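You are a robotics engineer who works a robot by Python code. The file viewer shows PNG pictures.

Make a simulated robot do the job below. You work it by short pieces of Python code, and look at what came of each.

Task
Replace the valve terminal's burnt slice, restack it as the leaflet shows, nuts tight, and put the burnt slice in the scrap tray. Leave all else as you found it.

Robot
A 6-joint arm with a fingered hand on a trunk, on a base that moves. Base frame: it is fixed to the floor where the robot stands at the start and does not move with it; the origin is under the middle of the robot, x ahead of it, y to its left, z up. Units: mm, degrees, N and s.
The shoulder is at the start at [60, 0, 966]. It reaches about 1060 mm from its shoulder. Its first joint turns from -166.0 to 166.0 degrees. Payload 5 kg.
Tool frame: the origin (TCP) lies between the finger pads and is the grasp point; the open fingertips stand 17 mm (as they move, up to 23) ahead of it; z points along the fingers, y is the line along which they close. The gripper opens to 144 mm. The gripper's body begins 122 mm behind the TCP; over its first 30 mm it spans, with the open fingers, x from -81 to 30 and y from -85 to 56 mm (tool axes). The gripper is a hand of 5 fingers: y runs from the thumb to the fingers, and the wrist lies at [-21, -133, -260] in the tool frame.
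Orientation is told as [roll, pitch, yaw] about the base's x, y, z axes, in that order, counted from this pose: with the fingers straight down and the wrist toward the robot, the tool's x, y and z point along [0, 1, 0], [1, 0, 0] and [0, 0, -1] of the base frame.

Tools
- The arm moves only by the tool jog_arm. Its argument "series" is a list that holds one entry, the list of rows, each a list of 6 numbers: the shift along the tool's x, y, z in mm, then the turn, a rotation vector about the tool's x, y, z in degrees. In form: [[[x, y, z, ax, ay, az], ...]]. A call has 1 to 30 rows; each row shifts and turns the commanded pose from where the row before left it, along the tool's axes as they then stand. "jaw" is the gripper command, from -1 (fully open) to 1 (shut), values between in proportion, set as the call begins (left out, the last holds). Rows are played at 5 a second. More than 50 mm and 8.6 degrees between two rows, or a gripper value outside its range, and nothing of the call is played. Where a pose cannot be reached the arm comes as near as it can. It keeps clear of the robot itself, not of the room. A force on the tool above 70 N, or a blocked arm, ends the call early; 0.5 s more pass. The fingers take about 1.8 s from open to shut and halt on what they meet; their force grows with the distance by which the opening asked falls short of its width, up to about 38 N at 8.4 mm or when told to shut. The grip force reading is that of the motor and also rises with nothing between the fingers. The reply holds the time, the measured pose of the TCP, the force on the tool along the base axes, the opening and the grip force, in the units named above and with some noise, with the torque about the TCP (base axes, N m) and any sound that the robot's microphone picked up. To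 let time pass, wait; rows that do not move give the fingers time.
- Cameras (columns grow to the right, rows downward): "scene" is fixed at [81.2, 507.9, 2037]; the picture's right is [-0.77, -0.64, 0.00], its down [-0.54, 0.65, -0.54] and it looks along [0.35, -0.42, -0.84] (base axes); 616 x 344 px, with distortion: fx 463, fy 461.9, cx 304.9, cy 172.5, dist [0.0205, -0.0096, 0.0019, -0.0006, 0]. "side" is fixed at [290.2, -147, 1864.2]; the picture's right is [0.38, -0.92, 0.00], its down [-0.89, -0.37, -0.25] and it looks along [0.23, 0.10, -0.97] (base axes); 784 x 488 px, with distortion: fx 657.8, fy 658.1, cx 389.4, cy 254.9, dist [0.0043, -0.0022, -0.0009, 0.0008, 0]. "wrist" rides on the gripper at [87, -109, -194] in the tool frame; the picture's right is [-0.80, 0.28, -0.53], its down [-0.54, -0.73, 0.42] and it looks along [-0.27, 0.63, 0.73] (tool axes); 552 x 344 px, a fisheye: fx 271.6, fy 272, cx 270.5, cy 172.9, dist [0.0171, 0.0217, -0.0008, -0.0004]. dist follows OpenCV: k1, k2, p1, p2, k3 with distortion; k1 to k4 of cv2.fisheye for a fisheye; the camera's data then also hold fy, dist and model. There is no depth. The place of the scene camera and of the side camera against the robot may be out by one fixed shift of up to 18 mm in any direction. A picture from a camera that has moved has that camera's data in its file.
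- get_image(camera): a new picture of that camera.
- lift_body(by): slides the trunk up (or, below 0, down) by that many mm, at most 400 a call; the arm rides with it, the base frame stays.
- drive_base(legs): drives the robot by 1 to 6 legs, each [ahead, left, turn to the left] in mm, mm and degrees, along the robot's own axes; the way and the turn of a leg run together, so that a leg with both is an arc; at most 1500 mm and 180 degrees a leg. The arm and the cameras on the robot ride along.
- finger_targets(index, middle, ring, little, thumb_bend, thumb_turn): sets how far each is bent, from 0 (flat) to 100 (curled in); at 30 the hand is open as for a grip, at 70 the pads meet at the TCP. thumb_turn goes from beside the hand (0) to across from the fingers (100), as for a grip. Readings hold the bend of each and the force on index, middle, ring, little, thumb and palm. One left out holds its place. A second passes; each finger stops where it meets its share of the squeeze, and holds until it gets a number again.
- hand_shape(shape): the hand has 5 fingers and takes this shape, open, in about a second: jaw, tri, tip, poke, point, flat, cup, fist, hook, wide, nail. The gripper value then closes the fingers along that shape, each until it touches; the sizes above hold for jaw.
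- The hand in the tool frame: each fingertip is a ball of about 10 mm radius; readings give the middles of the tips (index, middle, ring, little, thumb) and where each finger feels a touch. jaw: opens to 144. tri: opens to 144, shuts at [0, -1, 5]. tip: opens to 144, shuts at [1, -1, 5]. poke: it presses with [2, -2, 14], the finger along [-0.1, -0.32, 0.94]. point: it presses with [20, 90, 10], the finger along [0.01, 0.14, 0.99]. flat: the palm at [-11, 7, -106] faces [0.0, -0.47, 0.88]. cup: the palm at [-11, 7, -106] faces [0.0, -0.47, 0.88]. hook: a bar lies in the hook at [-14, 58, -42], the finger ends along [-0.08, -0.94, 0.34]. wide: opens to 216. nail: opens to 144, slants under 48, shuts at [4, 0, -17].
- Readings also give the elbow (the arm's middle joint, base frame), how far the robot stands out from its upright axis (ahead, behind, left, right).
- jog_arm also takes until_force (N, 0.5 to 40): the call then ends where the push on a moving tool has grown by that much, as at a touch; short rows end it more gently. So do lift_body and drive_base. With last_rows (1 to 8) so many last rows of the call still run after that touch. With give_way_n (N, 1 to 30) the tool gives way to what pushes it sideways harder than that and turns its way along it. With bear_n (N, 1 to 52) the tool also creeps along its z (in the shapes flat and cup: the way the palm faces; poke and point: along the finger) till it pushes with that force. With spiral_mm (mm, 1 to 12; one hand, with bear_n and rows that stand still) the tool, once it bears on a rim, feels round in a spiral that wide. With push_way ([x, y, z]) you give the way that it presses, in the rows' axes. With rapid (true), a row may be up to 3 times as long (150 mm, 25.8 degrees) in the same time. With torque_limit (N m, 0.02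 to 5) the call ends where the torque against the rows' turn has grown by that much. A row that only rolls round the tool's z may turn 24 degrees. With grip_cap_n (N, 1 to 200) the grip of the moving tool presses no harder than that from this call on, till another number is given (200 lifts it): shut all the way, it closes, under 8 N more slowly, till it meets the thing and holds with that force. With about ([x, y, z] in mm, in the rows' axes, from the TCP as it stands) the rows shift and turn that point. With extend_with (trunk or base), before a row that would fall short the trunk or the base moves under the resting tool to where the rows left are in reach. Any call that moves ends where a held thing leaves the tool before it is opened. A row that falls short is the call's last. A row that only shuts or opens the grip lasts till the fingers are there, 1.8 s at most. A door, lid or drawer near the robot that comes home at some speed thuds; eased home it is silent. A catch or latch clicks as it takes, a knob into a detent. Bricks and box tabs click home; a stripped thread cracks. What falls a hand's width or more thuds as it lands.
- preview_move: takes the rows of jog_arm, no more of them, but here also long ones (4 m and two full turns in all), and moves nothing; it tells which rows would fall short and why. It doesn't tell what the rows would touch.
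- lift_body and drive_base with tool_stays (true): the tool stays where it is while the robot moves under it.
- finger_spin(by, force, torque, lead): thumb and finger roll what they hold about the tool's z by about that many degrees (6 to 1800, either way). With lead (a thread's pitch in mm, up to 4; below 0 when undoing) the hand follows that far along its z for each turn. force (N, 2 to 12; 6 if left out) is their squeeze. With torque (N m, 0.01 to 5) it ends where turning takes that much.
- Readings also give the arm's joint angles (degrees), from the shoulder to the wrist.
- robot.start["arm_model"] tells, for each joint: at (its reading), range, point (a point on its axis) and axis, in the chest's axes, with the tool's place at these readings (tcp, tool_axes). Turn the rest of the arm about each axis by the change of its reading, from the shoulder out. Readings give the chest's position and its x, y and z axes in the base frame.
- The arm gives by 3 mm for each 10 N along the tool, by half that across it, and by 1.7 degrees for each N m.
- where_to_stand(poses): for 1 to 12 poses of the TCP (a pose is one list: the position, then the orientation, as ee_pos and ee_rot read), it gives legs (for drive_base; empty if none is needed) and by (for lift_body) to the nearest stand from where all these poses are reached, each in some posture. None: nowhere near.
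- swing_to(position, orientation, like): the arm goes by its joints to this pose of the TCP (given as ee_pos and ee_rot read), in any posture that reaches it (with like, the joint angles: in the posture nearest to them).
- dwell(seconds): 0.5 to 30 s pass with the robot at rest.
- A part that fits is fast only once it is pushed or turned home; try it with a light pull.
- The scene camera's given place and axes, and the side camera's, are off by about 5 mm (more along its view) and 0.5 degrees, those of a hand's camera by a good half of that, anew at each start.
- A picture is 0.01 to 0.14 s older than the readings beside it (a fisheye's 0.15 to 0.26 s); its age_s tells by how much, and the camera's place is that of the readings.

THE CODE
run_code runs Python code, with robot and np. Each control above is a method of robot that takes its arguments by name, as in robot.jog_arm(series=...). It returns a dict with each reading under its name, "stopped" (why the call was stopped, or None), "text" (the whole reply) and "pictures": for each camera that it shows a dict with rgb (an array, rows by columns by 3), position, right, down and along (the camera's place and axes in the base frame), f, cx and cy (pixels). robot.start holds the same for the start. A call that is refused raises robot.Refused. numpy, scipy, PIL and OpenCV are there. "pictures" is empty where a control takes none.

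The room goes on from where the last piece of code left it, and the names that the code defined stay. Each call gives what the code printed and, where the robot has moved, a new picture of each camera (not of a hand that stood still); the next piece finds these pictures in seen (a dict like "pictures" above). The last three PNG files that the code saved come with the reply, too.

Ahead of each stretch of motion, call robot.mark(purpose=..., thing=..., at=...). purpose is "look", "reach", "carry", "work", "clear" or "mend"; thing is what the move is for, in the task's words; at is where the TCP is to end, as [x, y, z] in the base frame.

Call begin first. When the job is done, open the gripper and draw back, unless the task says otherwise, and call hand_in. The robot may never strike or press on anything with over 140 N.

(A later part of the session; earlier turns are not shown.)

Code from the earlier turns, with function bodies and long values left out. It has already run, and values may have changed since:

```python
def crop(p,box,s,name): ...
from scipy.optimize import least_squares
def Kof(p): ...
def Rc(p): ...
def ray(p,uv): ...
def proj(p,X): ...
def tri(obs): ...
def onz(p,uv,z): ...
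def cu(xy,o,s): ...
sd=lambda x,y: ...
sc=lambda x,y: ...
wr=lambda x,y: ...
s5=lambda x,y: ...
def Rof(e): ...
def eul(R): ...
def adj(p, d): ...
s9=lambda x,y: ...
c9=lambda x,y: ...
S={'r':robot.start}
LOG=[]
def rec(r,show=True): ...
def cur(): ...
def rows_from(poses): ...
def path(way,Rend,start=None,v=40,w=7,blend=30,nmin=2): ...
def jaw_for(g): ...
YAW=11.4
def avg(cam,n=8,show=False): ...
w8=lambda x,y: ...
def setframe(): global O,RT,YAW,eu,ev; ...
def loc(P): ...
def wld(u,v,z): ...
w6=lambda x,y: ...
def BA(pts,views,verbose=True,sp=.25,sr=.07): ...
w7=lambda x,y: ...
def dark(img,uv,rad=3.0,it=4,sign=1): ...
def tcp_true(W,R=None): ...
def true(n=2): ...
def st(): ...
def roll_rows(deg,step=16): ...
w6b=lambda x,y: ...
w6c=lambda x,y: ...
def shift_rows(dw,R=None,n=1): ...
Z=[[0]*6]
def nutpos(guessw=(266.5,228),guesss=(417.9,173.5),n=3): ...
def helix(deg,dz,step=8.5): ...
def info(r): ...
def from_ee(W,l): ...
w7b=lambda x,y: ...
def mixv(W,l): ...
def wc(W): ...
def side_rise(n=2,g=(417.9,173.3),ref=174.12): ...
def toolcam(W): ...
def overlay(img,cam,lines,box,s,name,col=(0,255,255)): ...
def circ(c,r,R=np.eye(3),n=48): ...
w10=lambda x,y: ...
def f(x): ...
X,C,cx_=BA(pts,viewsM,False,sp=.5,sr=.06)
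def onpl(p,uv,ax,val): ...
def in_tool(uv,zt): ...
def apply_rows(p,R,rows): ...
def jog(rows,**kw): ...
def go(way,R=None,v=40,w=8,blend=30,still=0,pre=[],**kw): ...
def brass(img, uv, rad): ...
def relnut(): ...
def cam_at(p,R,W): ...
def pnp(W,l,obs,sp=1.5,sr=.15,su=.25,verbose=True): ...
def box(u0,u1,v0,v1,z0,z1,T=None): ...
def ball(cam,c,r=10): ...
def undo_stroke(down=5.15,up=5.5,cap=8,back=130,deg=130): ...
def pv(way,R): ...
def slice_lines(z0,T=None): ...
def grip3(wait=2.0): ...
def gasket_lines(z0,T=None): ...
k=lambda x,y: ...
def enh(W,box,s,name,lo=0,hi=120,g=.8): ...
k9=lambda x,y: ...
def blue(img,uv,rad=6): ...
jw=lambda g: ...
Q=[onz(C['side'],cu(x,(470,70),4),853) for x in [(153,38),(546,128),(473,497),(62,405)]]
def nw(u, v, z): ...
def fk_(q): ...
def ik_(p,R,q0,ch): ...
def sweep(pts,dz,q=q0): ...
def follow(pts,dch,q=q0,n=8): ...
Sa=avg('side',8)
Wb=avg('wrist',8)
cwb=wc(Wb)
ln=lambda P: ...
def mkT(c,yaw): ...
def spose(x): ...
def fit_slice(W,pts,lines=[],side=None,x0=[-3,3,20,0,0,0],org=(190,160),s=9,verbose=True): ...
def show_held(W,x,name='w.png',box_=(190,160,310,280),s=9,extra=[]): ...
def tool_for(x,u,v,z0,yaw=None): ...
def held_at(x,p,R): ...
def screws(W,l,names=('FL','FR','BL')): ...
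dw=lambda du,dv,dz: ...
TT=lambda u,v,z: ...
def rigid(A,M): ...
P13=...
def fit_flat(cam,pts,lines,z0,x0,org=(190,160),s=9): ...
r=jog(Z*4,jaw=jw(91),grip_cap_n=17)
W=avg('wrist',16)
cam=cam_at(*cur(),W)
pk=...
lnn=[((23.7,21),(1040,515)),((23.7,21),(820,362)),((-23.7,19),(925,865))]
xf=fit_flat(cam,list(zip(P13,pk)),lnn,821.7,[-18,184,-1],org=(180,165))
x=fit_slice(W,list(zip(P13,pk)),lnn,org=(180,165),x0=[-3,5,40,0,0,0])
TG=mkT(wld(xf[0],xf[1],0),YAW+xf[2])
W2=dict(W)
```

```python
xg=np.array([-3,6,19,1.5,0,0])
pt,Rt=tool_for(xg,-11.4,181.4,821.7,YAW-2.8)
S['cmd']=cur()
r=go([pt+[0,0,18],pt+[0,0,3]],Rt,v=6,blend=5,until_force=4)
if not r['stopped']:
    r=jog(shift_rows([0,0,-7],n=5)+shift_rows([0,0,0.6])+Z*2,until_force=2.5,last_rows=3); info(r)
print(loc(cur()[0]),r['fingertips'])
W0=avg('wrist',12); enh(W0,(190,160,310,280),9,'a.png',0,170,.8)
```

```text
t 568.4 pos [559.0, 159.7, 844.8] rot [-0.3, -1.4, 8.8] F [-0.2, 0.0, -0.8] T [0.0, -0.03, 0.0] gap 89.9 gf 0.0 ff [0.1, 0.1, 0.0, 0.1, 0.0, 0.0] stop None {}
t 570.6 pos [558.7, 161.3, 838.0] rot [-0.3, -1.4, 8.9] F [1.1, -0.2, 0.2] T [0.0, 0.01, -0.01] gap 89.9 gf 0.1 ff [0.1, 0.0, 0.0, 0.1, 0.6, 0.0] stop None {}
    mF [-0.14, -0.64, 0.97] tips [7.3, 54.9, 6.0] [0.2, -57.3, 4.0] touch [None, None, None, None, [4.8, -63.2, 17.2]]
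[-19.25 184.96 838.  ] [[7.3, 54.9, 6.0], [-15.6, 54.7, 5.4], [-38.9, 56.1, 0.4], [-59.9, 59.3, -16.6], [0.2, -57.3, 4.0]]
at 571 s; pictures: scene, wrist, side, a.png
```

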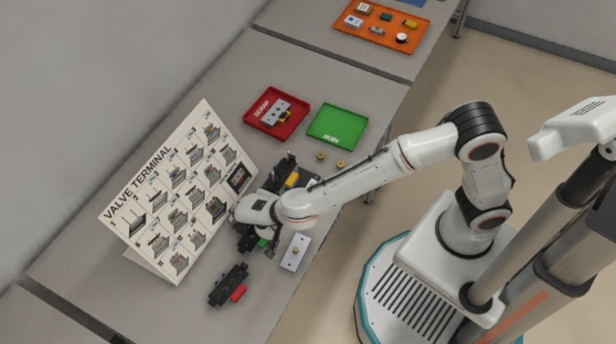

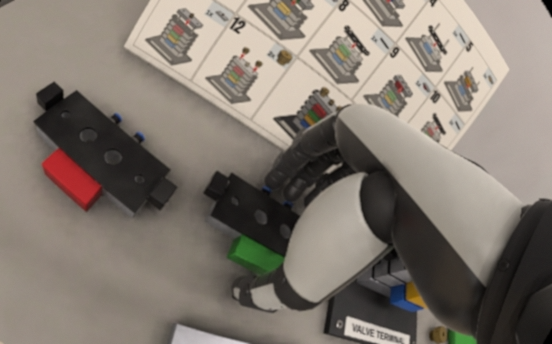

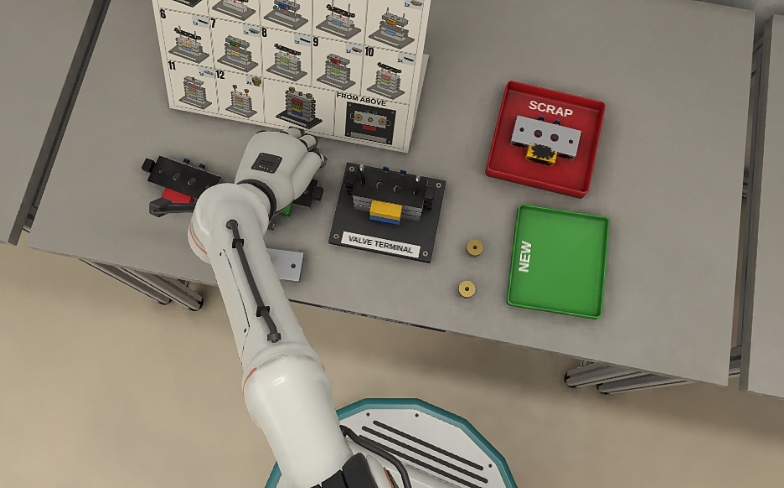

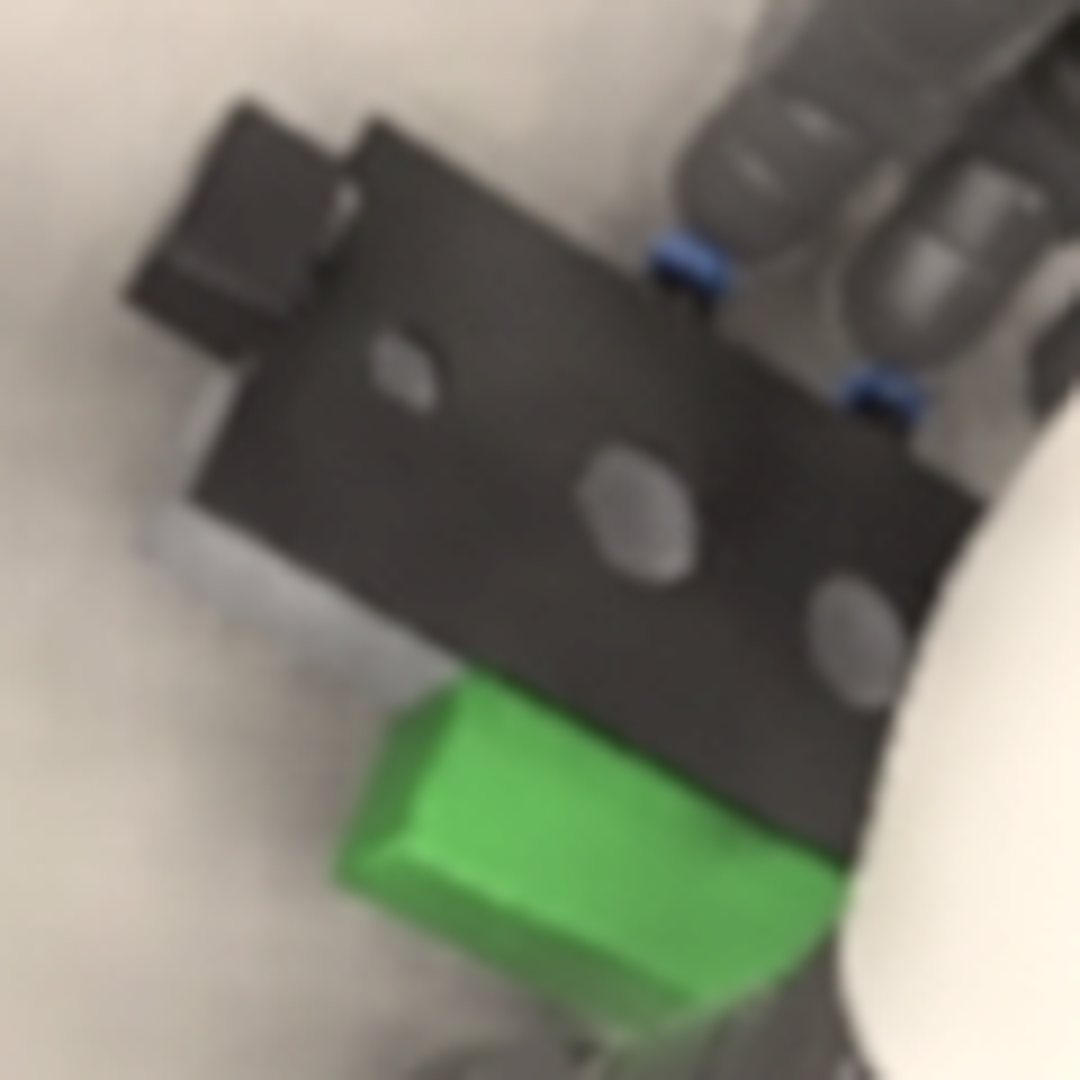

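```python
r=jog(shift_rows([0,0,1.1]),grip_cap_n=17)
r=grip3(1.5)
W=avg('wrist',12); enh(W,(190,160,310,280),9,'a.png',0,170,.8)
```

```text
t 571.3 pos [560.2, 161.4, 838.1] rot [-0.3, -1.4, 8.9] F [1.1, 0.1, -0.7] T [-0.02, 0.0, -0.03] gap 89.9 gf 0.1 ff [0.0, 0.1, 0.0, 0.0, 0.0, 0.0] stop None {}
t 572.5 pos [558.8, 161.5, 841.0] rot [-0.1, -1.7, 8.8] F [-2.5, -1.0, 5.1] T [-0.01, -0.2, -0.01] gap 81.7 gf 10.4 ff [4.0, 5.8, 0.1, 0.1, 10.8, 0.1] stop None {}
t 574.0 pos [558.7, 161.5, 841.0] rot [-0.2, -1.8, 8.8] F [-1.6, -0.6, 5.6] T [-0.02, -0.2, -0.04] gap 81.7 gf 10.2 ff [4.1, 5.9, 0.0, 0.1, 10.9, 0.0] stop None {}
    mF [-1.69, -0.61, 4.9] tips [15.7, 55.1, 8.2] [-3.4, -40.0, 7.3] touch [[13.3, 47.4, 11.1], [-17.9, 51.8, 13.5], None, None, [-2.3, -31.7, 7.0]]
    TCP [-19.21 185.16 841.  ] touches [array([ 29.06, 196.25, 831.35]), array([ 32.12, 164.88, 829.2 ]), array([-50.75, 184.25, 833.02])]
at 574 s; pictures: scene, wrist, side, a.png
```

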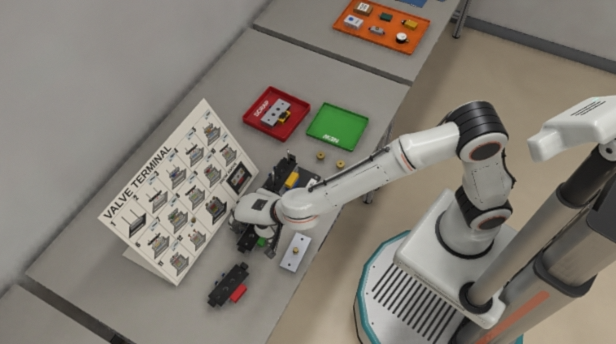

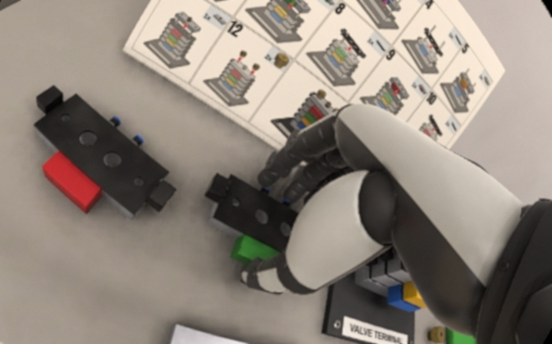

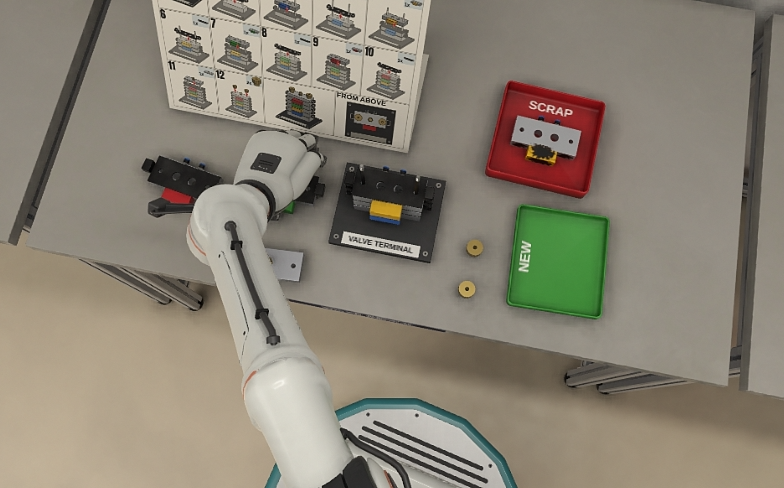

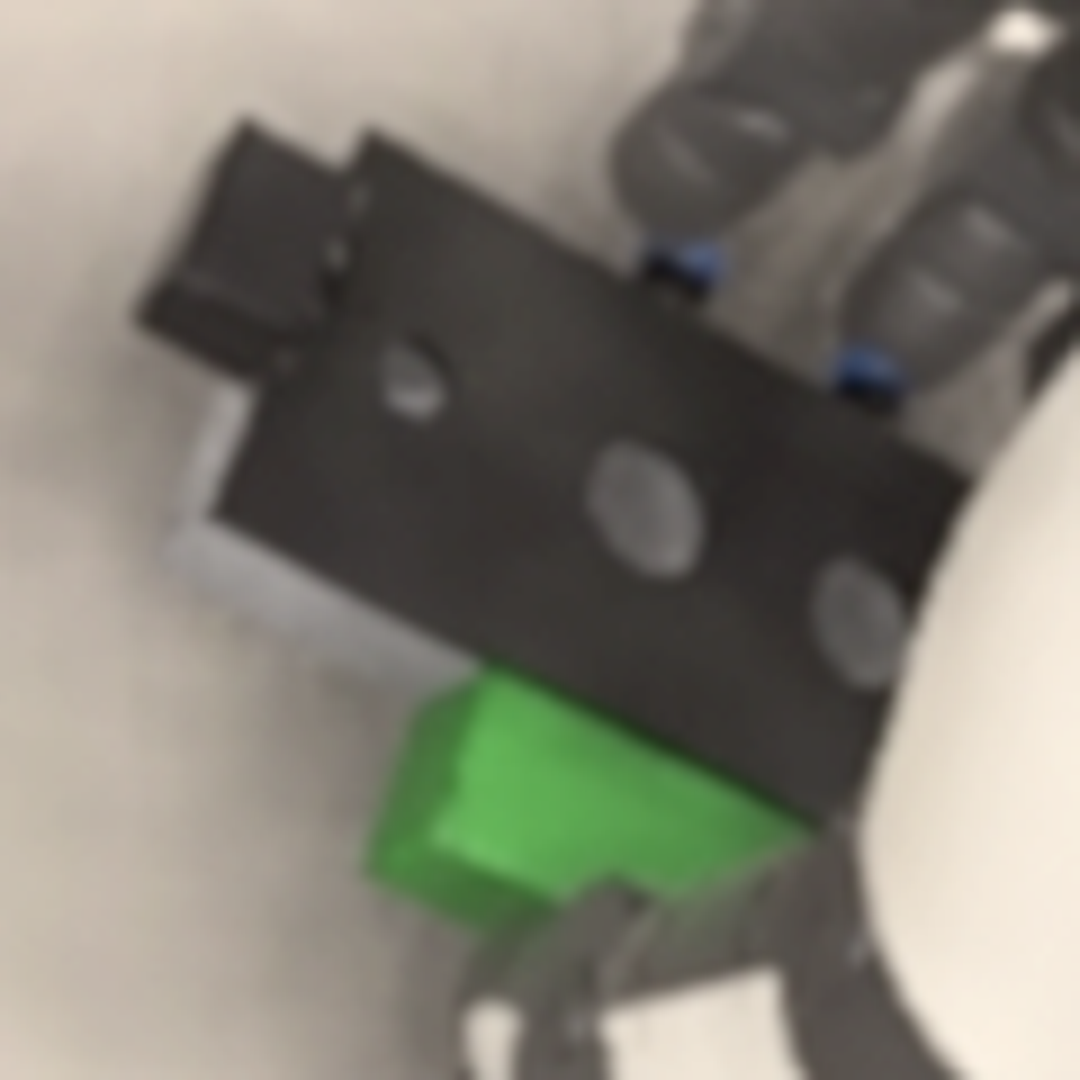

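```python
xGr=np.array([-4.8,11.5,21.7,2.0,0.0,-3.2])
pt,Rt=tool_for(xGr,0,0,974)
robot.mark(purpose='carry',thing='green slice with its gasket',at=list(map(float,pt)))
S['cmd']=cur(); p0=cur()[0]
r=go([p0+[0,0,168],pt+[0,0,13],pt],Rt,v=20,w=6,blend=[60,12],still=3,pre=shift_rows([0,0,6],n=3)+shift_rows([0,0,4])); info(r)
W=avg('wrist',16); L=dict(LOG[-1])
if not r['stopped']:
    ob=screws(W,L); pp=pnp(W,L,ob); print(held_at(xGr,*pp)); print(held_at(xGr,*cur()))
show_held(W,xGr)
enh(W,(190,160,310,280),9,'a.png',0,150,.8)
```

```text
t 579.7 pos [603.9, -14.0, 994.4] rot [-0.3, -1.5, 8.5] F [-0.7, -0.5, -0.2] T [-0.01, 0.03, 0.01] gap 54.7 gf 0.0 ff [0.0, 0.0, 0.1, 0.0, 0.1, 0.0] stop stopped in row 27: the held thing left the tool; the commanded pose is now the measured one {'heard': 'thud'}
    mF [-0.24, -0.29, -0.24] tips [16.5, 45.4, 9.8] [-3.2, -21.4, 6.7] touch None
at 581 s; pictures: scene, wrist, side, w.png, a.png
```

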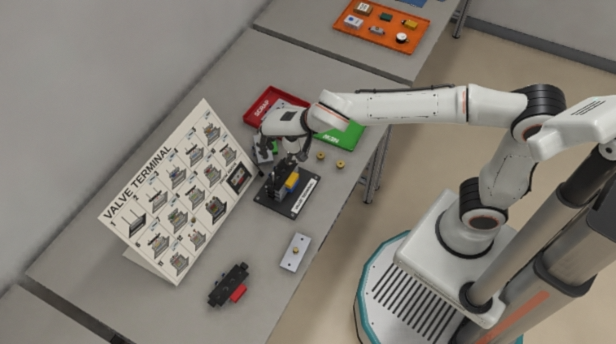

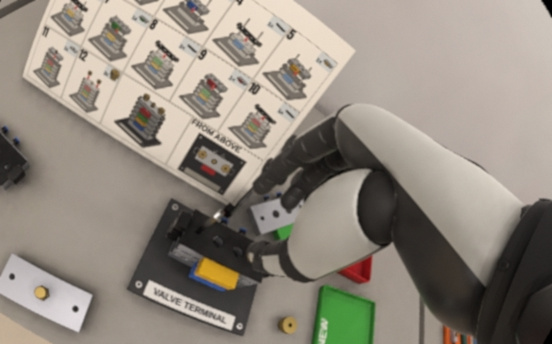

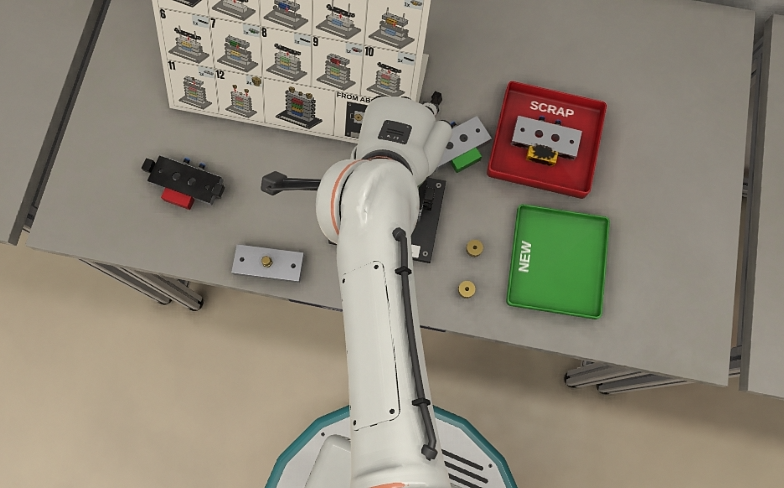

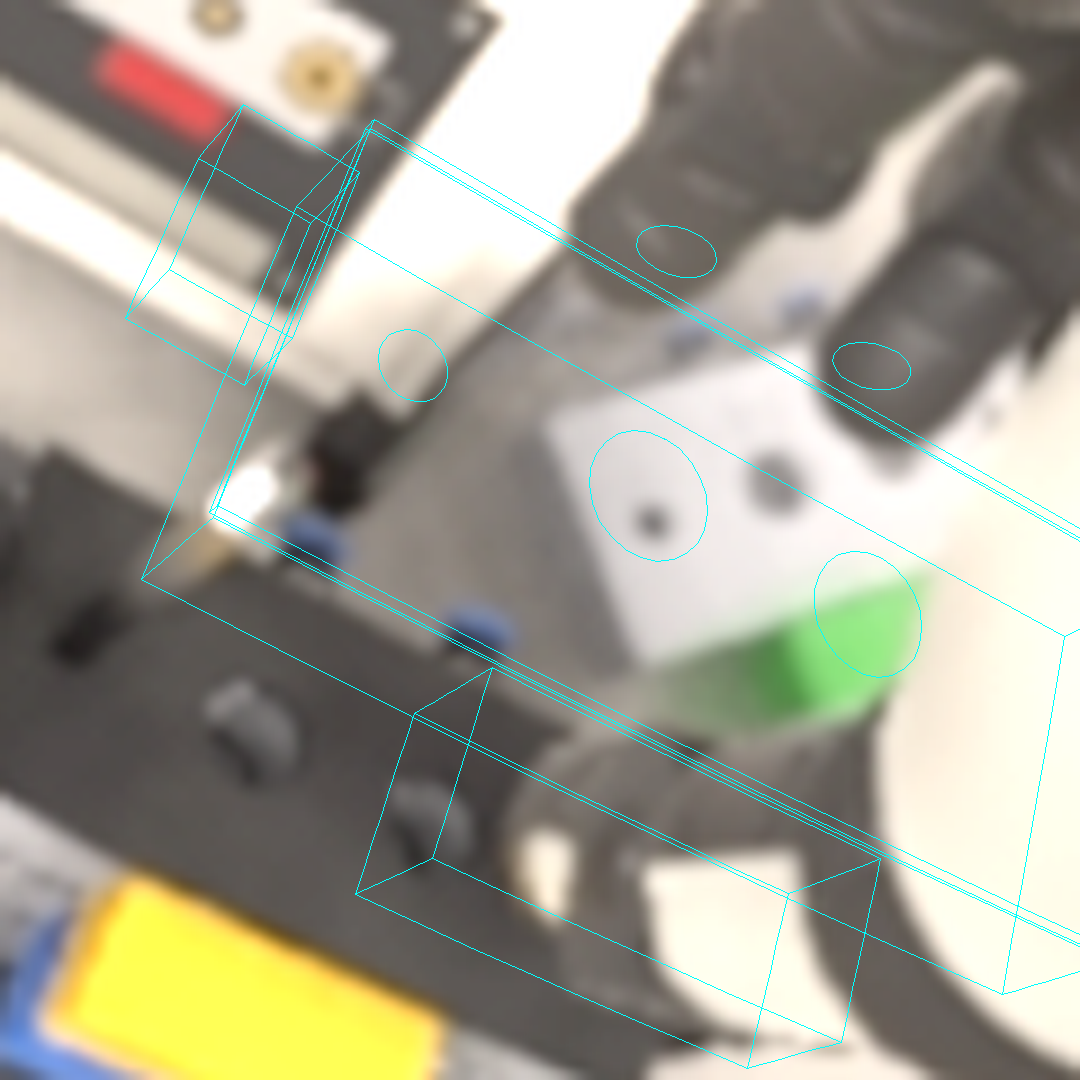

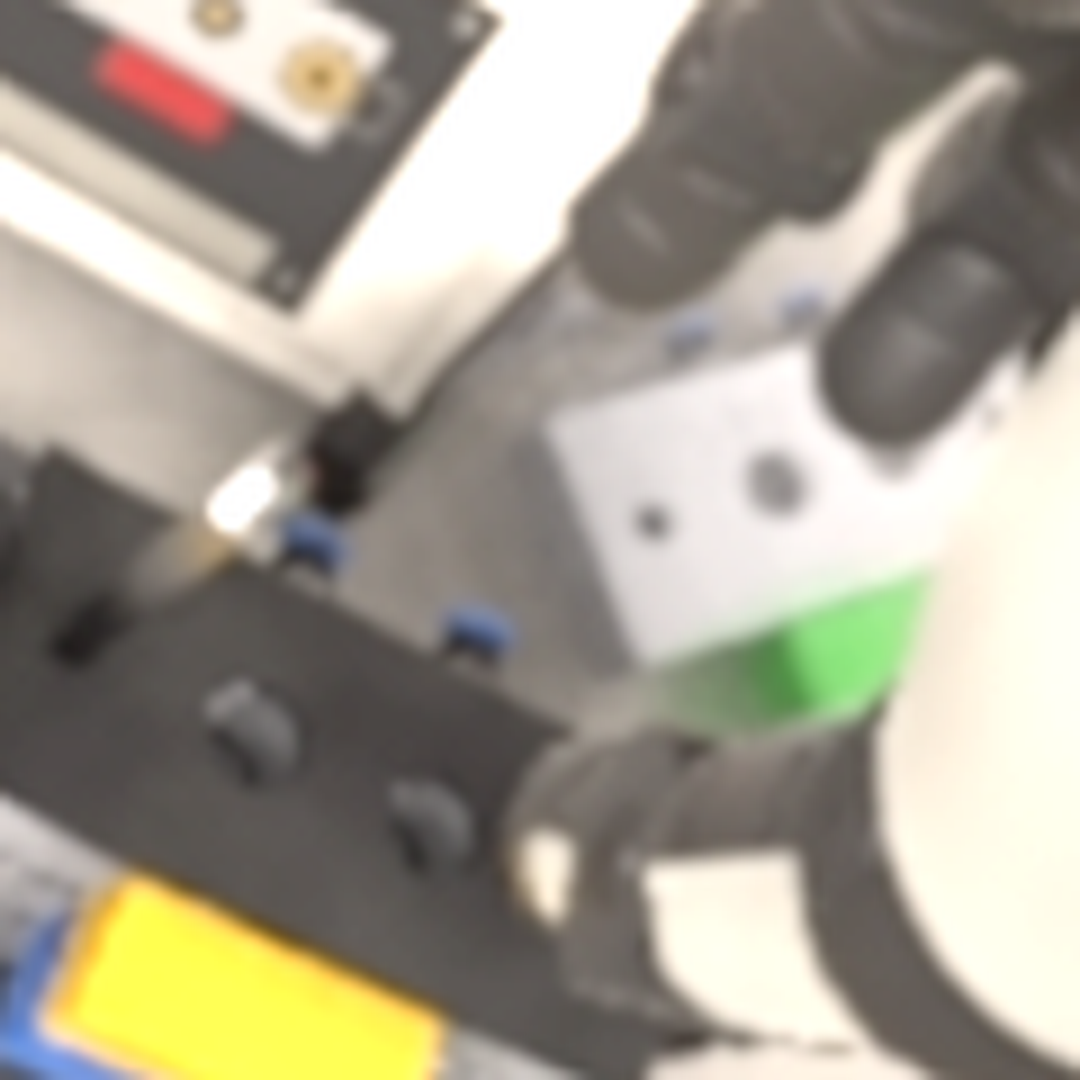

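```python
Sd=avg('side',16); Sc=avg('scene',16); W=avg('wrist',16); L=dict(LOG[-1])
enh(Sd,(380,60,620,220),5,'s.png',0,190,.9)
enh(Sc,(215,85,335,225),8,'c.png',0,200,.9)
enh(W,(120,120,380,344),4,'w.png',0,190,.8)
for l in LOG:
    if 375<l['time']<436: print(l['time'],np.round(loc(np.array(l['ee_pos'])),1),l.get('shape'),l['finger_gap'],l['finger forces'],l['fingertips'][0],l['fingertips'][1],l['fingertips'][4])
```

```text
377.9 [ -0.2  41.4 972.4] tip 35.4 [0.0, 0.0, 0.1, 0.0, 0.1, 0.0] [-0.3, 28.1, 6.2] [-11.4, -4.4, -67.3] [0.3, -28.9, 3.2]
382.8 [  0.6  41.6 976. ] tip 22.4 [7.2, 0.0, 0.1, 0.0, 6.0, 0.1] [0.4, 20.0, 5.5] [-12.0, -2.4, -85.0] [0.2, -21.9, 3.8]
384.7 [  -1.5   42.8 1004.7] tip 22.3 [6.4, 0.0, 0.1, 0.0, 6.9, 0.1] [0.4, 20.0, 5.5] [-12.0, -2.4, -85.0] [0.6, -21.8, 4.0]
388.5 [-123.2 -149.7  850.8] tip 22.1 [6.2, 0.0, 0.0, 0.0, 6.7, 0.1] [1.2, 20.0, 5.3] [-12.0, -2.4, -85.0] [-0.3, -21.9, 4.0]
390.9 [-122.2 -149.4  838.5] tip 21.9 [6.4, 0.0, 0.0, 0.0, 6.7, 0.0] [1.2, 20.0, 5.3] [-12.0, -2.4, -85.0] [-0.3, -21.9, 4.0]
392.6 [-123.9 -149.7  837.3] tip 42.0 [0.0, 0.1, 0.0, 0.1, 0.3, 0.0] [1.1, 24.2, 4.0] [-11.7, -6.1, -73.7] [0.9, -23.0, 2.2]
396.3 [  -1.3    3.  1004.5] tip 41.9 [0.0, 0.1, 0.1, 0.0, 0.1, 0.0] [0.2, 30.6, 6.2] [-12.9, -4.9, -66.6] [0.6, -33.4, 4.0]
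397.2 [  -0.9    3.3 1003.8] jaw 134.5 [0.0, 0.1, 0.1, 0.0, 0.1, 0.0] [7.4, 80.6, 5.1] [-16.0, 77.6, 5.9] [-0.4, -81.7, 2.7]
402.1 [ -1.7   2.6 951.3] jaw 72.1 [0.0, 0.0, 0.0, 0.0, 0.1, 0.0] [8.4, 45.7, 5.5] [-14.6, 46.6, 4.8] [-0.3, -46.8, 4.1]
403.3 [ -2.    3.2 955. ] fingers 46.7 [0.2, 0.1, 0.0, 0.0, 6.8, 0.1] [10.4, 34.0, 7.5] [-17.7, 35.1, 8.4] [-0.2, -25.8, 5.9]
404.1 [ -2.9   1.8 955.5] fingers 45.4 [0.7, 2.1, 0.0, 0.0, 8.4, 0.0] [10.9, 32.3, 9.0] [-16.6, 33.1, 10.2] [-0.8, -25.7, 7.5]
405.8 [ -1.7   1.8 957.3] fingers 43.7 [5.9, 5.2, 0.1, 0.1, 11.8, 0.0] [9.8, 29.9, 9.2] [-16.7, 30.5, 10.4] [-1.2, -27.2, 8.9]
408.6 [ -1.1   3.4 995.1] fingers 43.5 [5.8, 5.3, 0.0, 0.0, 11.1, 0.0] [9.8, 29.9, 9.2] [-16.6, 30.7, 10.3] [-2.0, -26.7, 8.3]
411.8 [-142.2  179.6  851.1] fingers 43.5 [5.9, 5.2, 0.1, 0.0, 11.2, 0.1] [9.8, 29.9, 9.2] [-16.6, 30.7, 10.3] [-2.0, -26.7, 8.3]
413.7 [-142.2  178.7  843.1] fingers 43.6 [5.1, 7.8, 0.1, 0.0, 11.1, 0.0] [9.8, 29.9, 9.2] [-17.3, 31.5, 10.5] [-5.1, -27.7, 8.2]
415.8 [-142.   178.8  843.2] jaw 77.0 [0.0, 0.0, 0.0, 0.0, 0.0, 0.1] [9.2, 47.1, 6.2] [-16.6, 47.0, 5.7] [0.2, -49.2, 4.2]
419.4 [ -3.    4.3 933.5] jaw 98.3 [0.1, 0.2, 0.0, 0.0, 0.0, 0.1] [9.1, 58.5, 5.2] [-16.4, 59.4, 5.1] [-0.9, -60.2, 3.9]
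420.7 [ -5.8   3.4 936.3] fingers 79.7 [0.2, 0.0, 0.1, 0.0, 0.1, 0.1] [11.3, 50.5, 8.4] [-17.8, 49.8, 10.6] [-0.9, -44.5, 5.7]
421.4 [ -4.    3.1 939.2] fingers 78.4 [0.6, 1.3, 0.0, 0.0, 6.0, 0.1] [12.0, 46.9, 11.1] [-17.1, 48.2, 11.0] [-1.8, -44.4, 7.6]
422.9 [ -4.4   2.7 936.5] fingers 76.1 [4.5, 4.3, 0.0, 0.0, 8.8, 0.0] [11.5, 45.1, 10.8] [-17.9, 44.4, 10.9] [-3.8, -45.3, 7.6]
426.4 [ -2.9   3.6 998. ] fingers 76.1 [4.7, 4.4, 0.0, 0.0, 8.9, 0.1] [11.5, 45.1, 10.8] [-17.9, 44.4, 10.9] [-3.8, -45.3, 7.6]
430.9 [-29.2 350.3 850.8] fingers 76.1 [4.7, 4.3, 0.0, 0.1, 9.0, 0.0] [11.5, 45.1, 10.8] [-17.9, 44.4, 10.9] [-3.8, -45.3, 7.6]
433.1 [-28.2 349.6 841.7] fingers 76.1 [5.1, 5.2, 0.0, 0.1, 8.7, 0.0] [11.5, 45.1, 10.8] [-17.9, 44.4, 10.9] [-3.8, -45.3, 7.6]
434.1 [-30.1 351.1 843.2] jaw 101.7 [0.0, 3.6, 0.0, 0.1, 4.1, 0.1] [9.3, 66.3, 7.8] [-15.8, 35.1, 6.6] [0.4, -58.4, 6.0]
435.1 [-30.1 352.2 867. ] jaw 96.6 [0.0, 0.1, 0.0, 0.0, 0.1, 0.0] [9.5, 58.7, 5.1] [-16.1, 57.7, 6.4] [-0.4, -61.6, 4.4]
at 581 s; pictures: s.png, c.png, w.png
```

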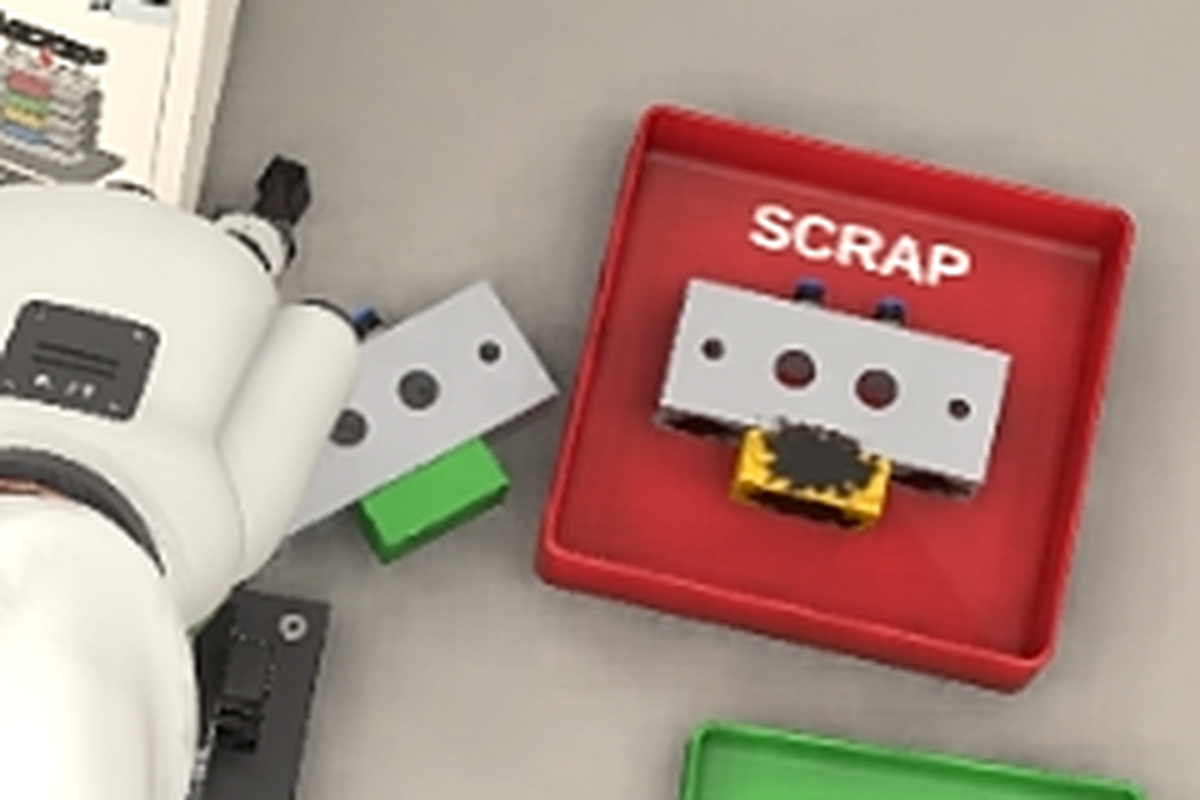

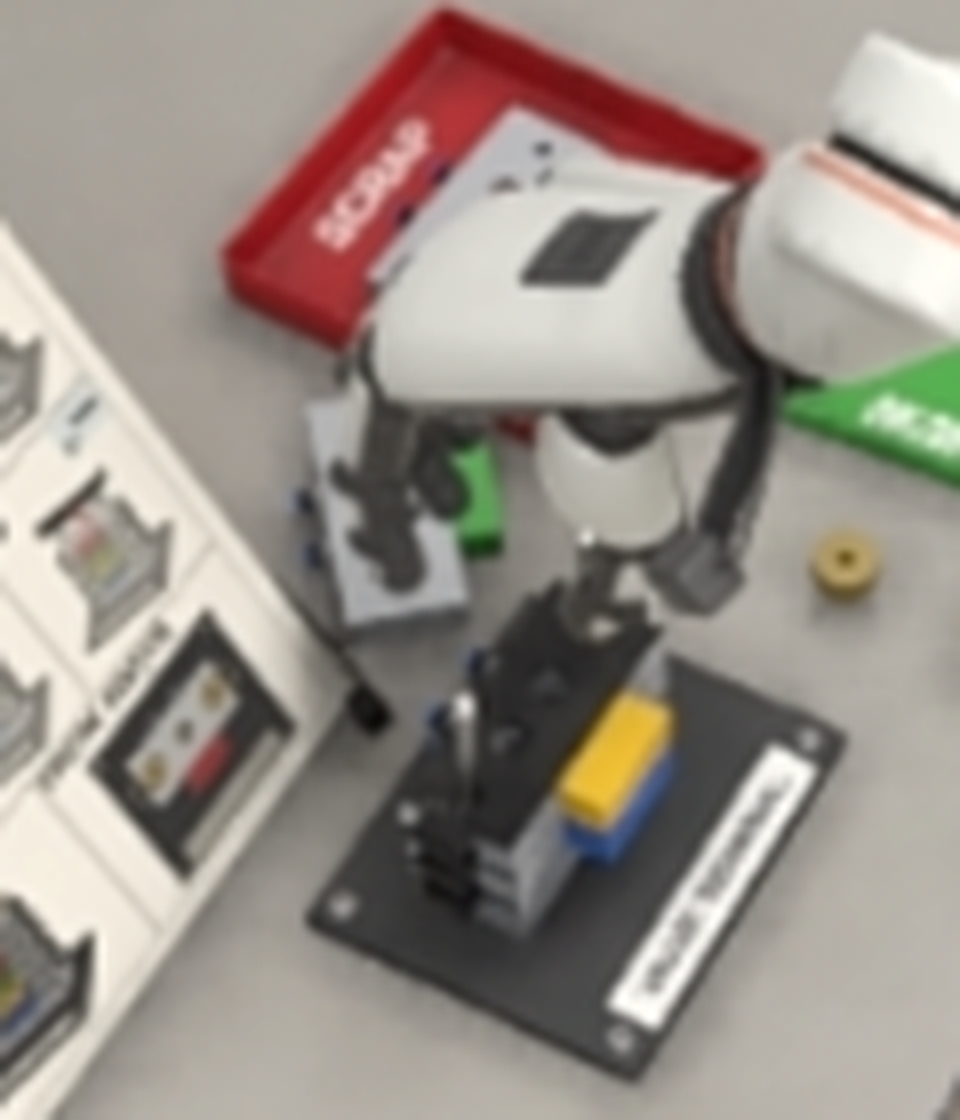

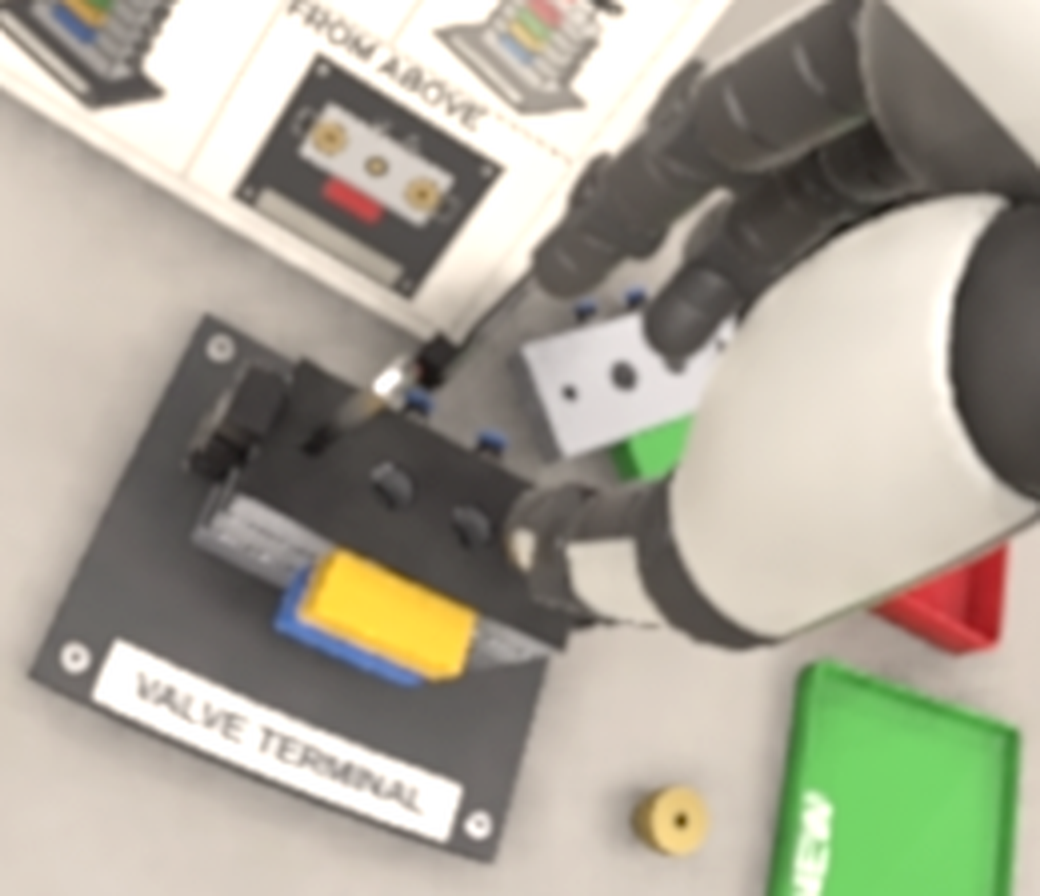

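```python
ob=screws(W,L); pp=pnp(W,L,ob); cw=cam_at(*pp,W)
for z in (840.5,):
    B=np.array([loc(onz(C['side'],cu(a,(380,60),5),z)) for a in [(487,281),(560,395),(490,353),(419,390),(347,428)]])
    MB=np.array([[24,-54.5],[-24,-54.5],[0,-42],[0,-14],[0,14]])
    A=np.array([loc(onz(cw,cu(a,(190,160),9),z)) for a in [(543,418),(643,668),(653,522),(776,485)]])
    MA=np.array([[24,54.5],[-24,54.5],[0,42],[0,14]])
    print(z,rigid(B,MB),rigid(A,MA))
def tri2(a,b): 
    q=tri([a,b]); return q
print('hole14',tri([(C['side'],cu((347,428),(380,60),5)),(cw,cu((776,485),(190,160),9))]))
print('near tab',tri([(C['scene'],cu((368,710),(215,85),8)),(cw,cu((435,362),(120,120),4))]))
for z in (830,845,860): print('far tab',loc(onz(C['side'],cu((284,190),(380,60),5),z)))
Q2=[onz(C['side'],cu(x,(380,60),5),853) for x in [(650,102),(1138,208),(1052,668),(537,548)]]
print([loc(q) for q in Q2],[loc(q) for q in Q])
```

```text
pnp corr [ 0.54  0.51 -0.26  0.01 -0.02  0.02] res [-0.09  0.05  0.   -0.12  0.07  0.03]
840.5 (array([122.42, -89.69]), np.float64(40.059349624755086), np.float64(0.9983437077579023)) (array([125.16, -88.55]), np.float64(42.700184399338184), np.float64(1.0389643109742577))
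hole14 (array([741.58, -70.65, 841.2 ]), [[-0.1, -0.7], [-0.1, 0.7]])
near tab (array([687.46,   0.73, 845.13]), [[-0.0, -0.1], [-0.1, 0.1]])
far tab [200.87 -42.2  830.  ]
far tab [192.89 -42.61 845.  ]
far tab [184.91 -43.03 860.  ]
[array([ 245.31, -158.79,  853.  ]), array([ 238.41, -325.78,  853.  ]), array([  69.96, -317.83,  853.  ]), array([  78.19, -147.39,  853.  ])] [array([ 246.4 , -155.62,  853.  ]), array([ 237.31, -324.05,  853.  ]), array([  68.17, -314.55,  853.  ]), array([  74.74, -144.81,  853.  ])]
at 581 s; pictures: none, as the robot has not moved
```

```python
enh(Sa,(330,0,480,180),6,'a.png',0,230,1.0)
enh(Sc,(180,85,290,200),8,'c.png',0,230,1.0)
enh(Wb,(0,0,160,220),5,'w.png',0,230,1.0)
```

```text
at 581 s; pictures: a.png, c.png, w.png
```

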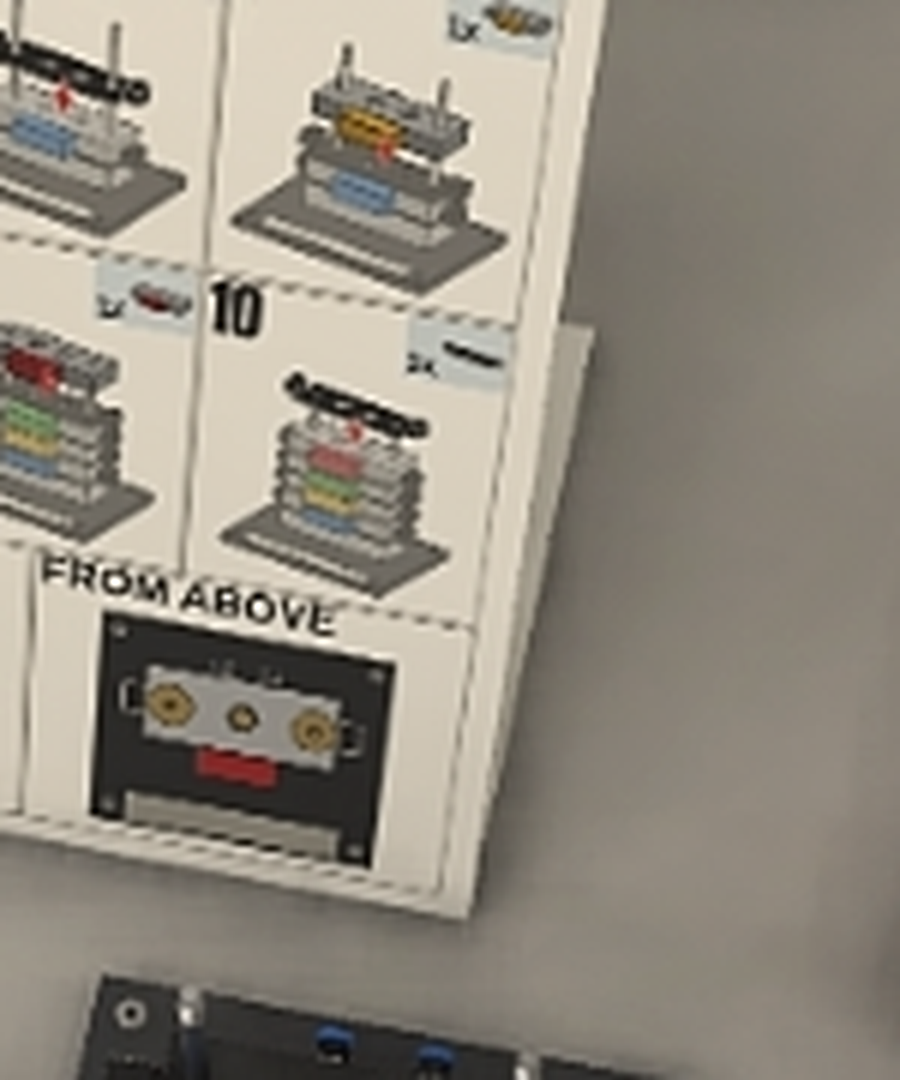

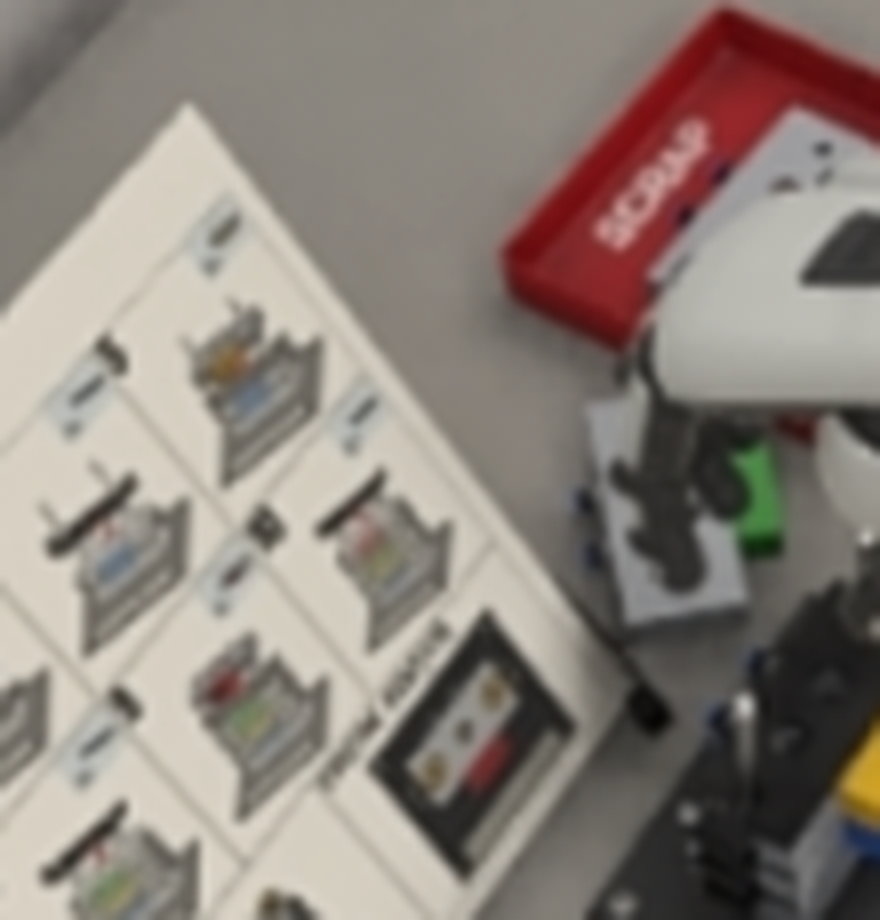

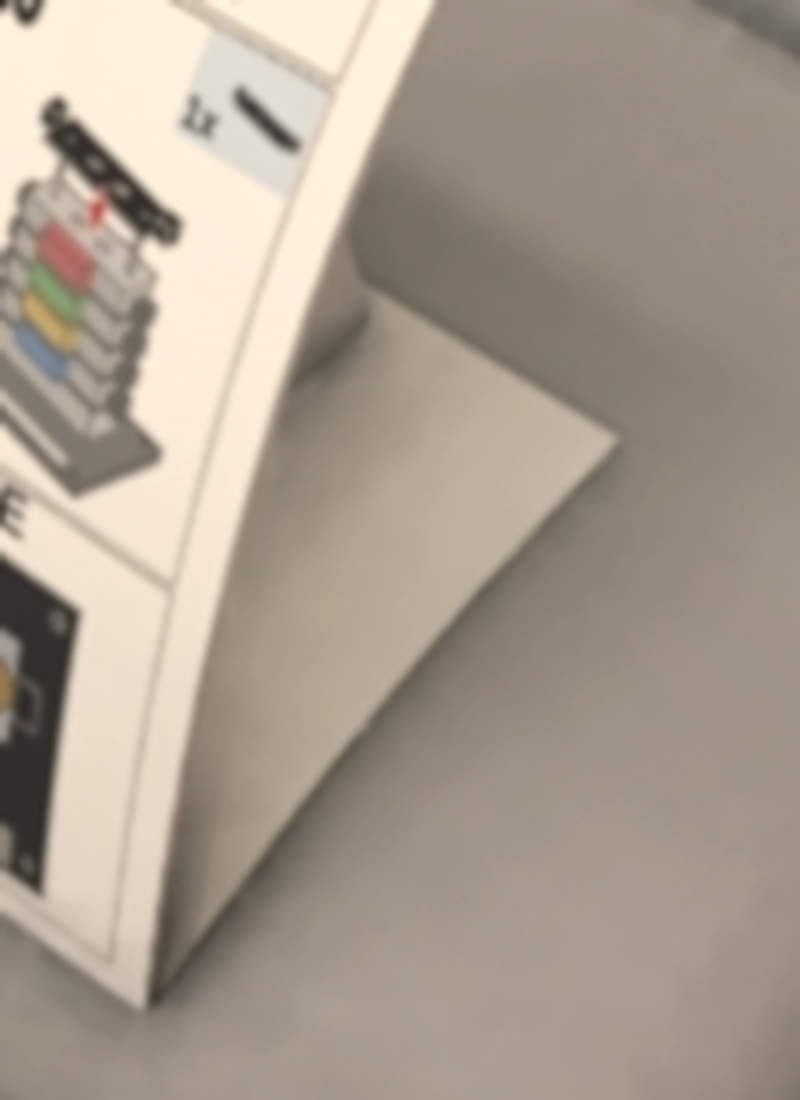

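```python
a=tri([(C['side'],cu((468,917),(330,0),6)),(cwb,cu((150,1008),(0,0),5))]); print('front corner',loc(a[0]),a[1])
b=tri([(C['side'],cu((594,328),(330,0),6)),(cwb,cu((620,437),(0,0),5))]); print('foot back corner',loc(b[0]),b[1])
c=tri([(C['side'],cu((517,328),(330,0),6)),(cwb,cu((335,88),(0,0),5)),(C['scene'],cu((364,372),(180,85),8))]); print('row line',loc(c[0]),c[1])
d=tri([(C['side'],cu((475,628),(330,0),6)),(cwb,cu((172,590),(0,0),5)),(C['scene'],cu((497,545),(180,85),8))]); print('row line2',loc(d[0]),d[1])
enh(W,(205,165,275,235),14,'w.png',0,220,.7)
enh(Sc,(240,145,280,185),22,'c.png',0,220,.7)
enh(Sd,(410,80,460,130),18,'s.png',0,180,.6)
```

```text
front corner [ 93.19 -12.79 825.07] [[0.1, 0.2], [-0.0, -0.3]]
foot back corner [282.94 -13.24 825.08] [[-0.1, 0.2], [0.2, -0.1]]
row line [183.27  -3.01 983.08] [[-0.2, 0.0], [1.1, -0.8], [0.2, 0.2]]
row line2 [138.65  -2.91 907.04] [[-0.4, 0.6], [0.4, -0.2], [-0.1, -0.2]]
at 581 s; pictures: w.png, c.png, s.png
```

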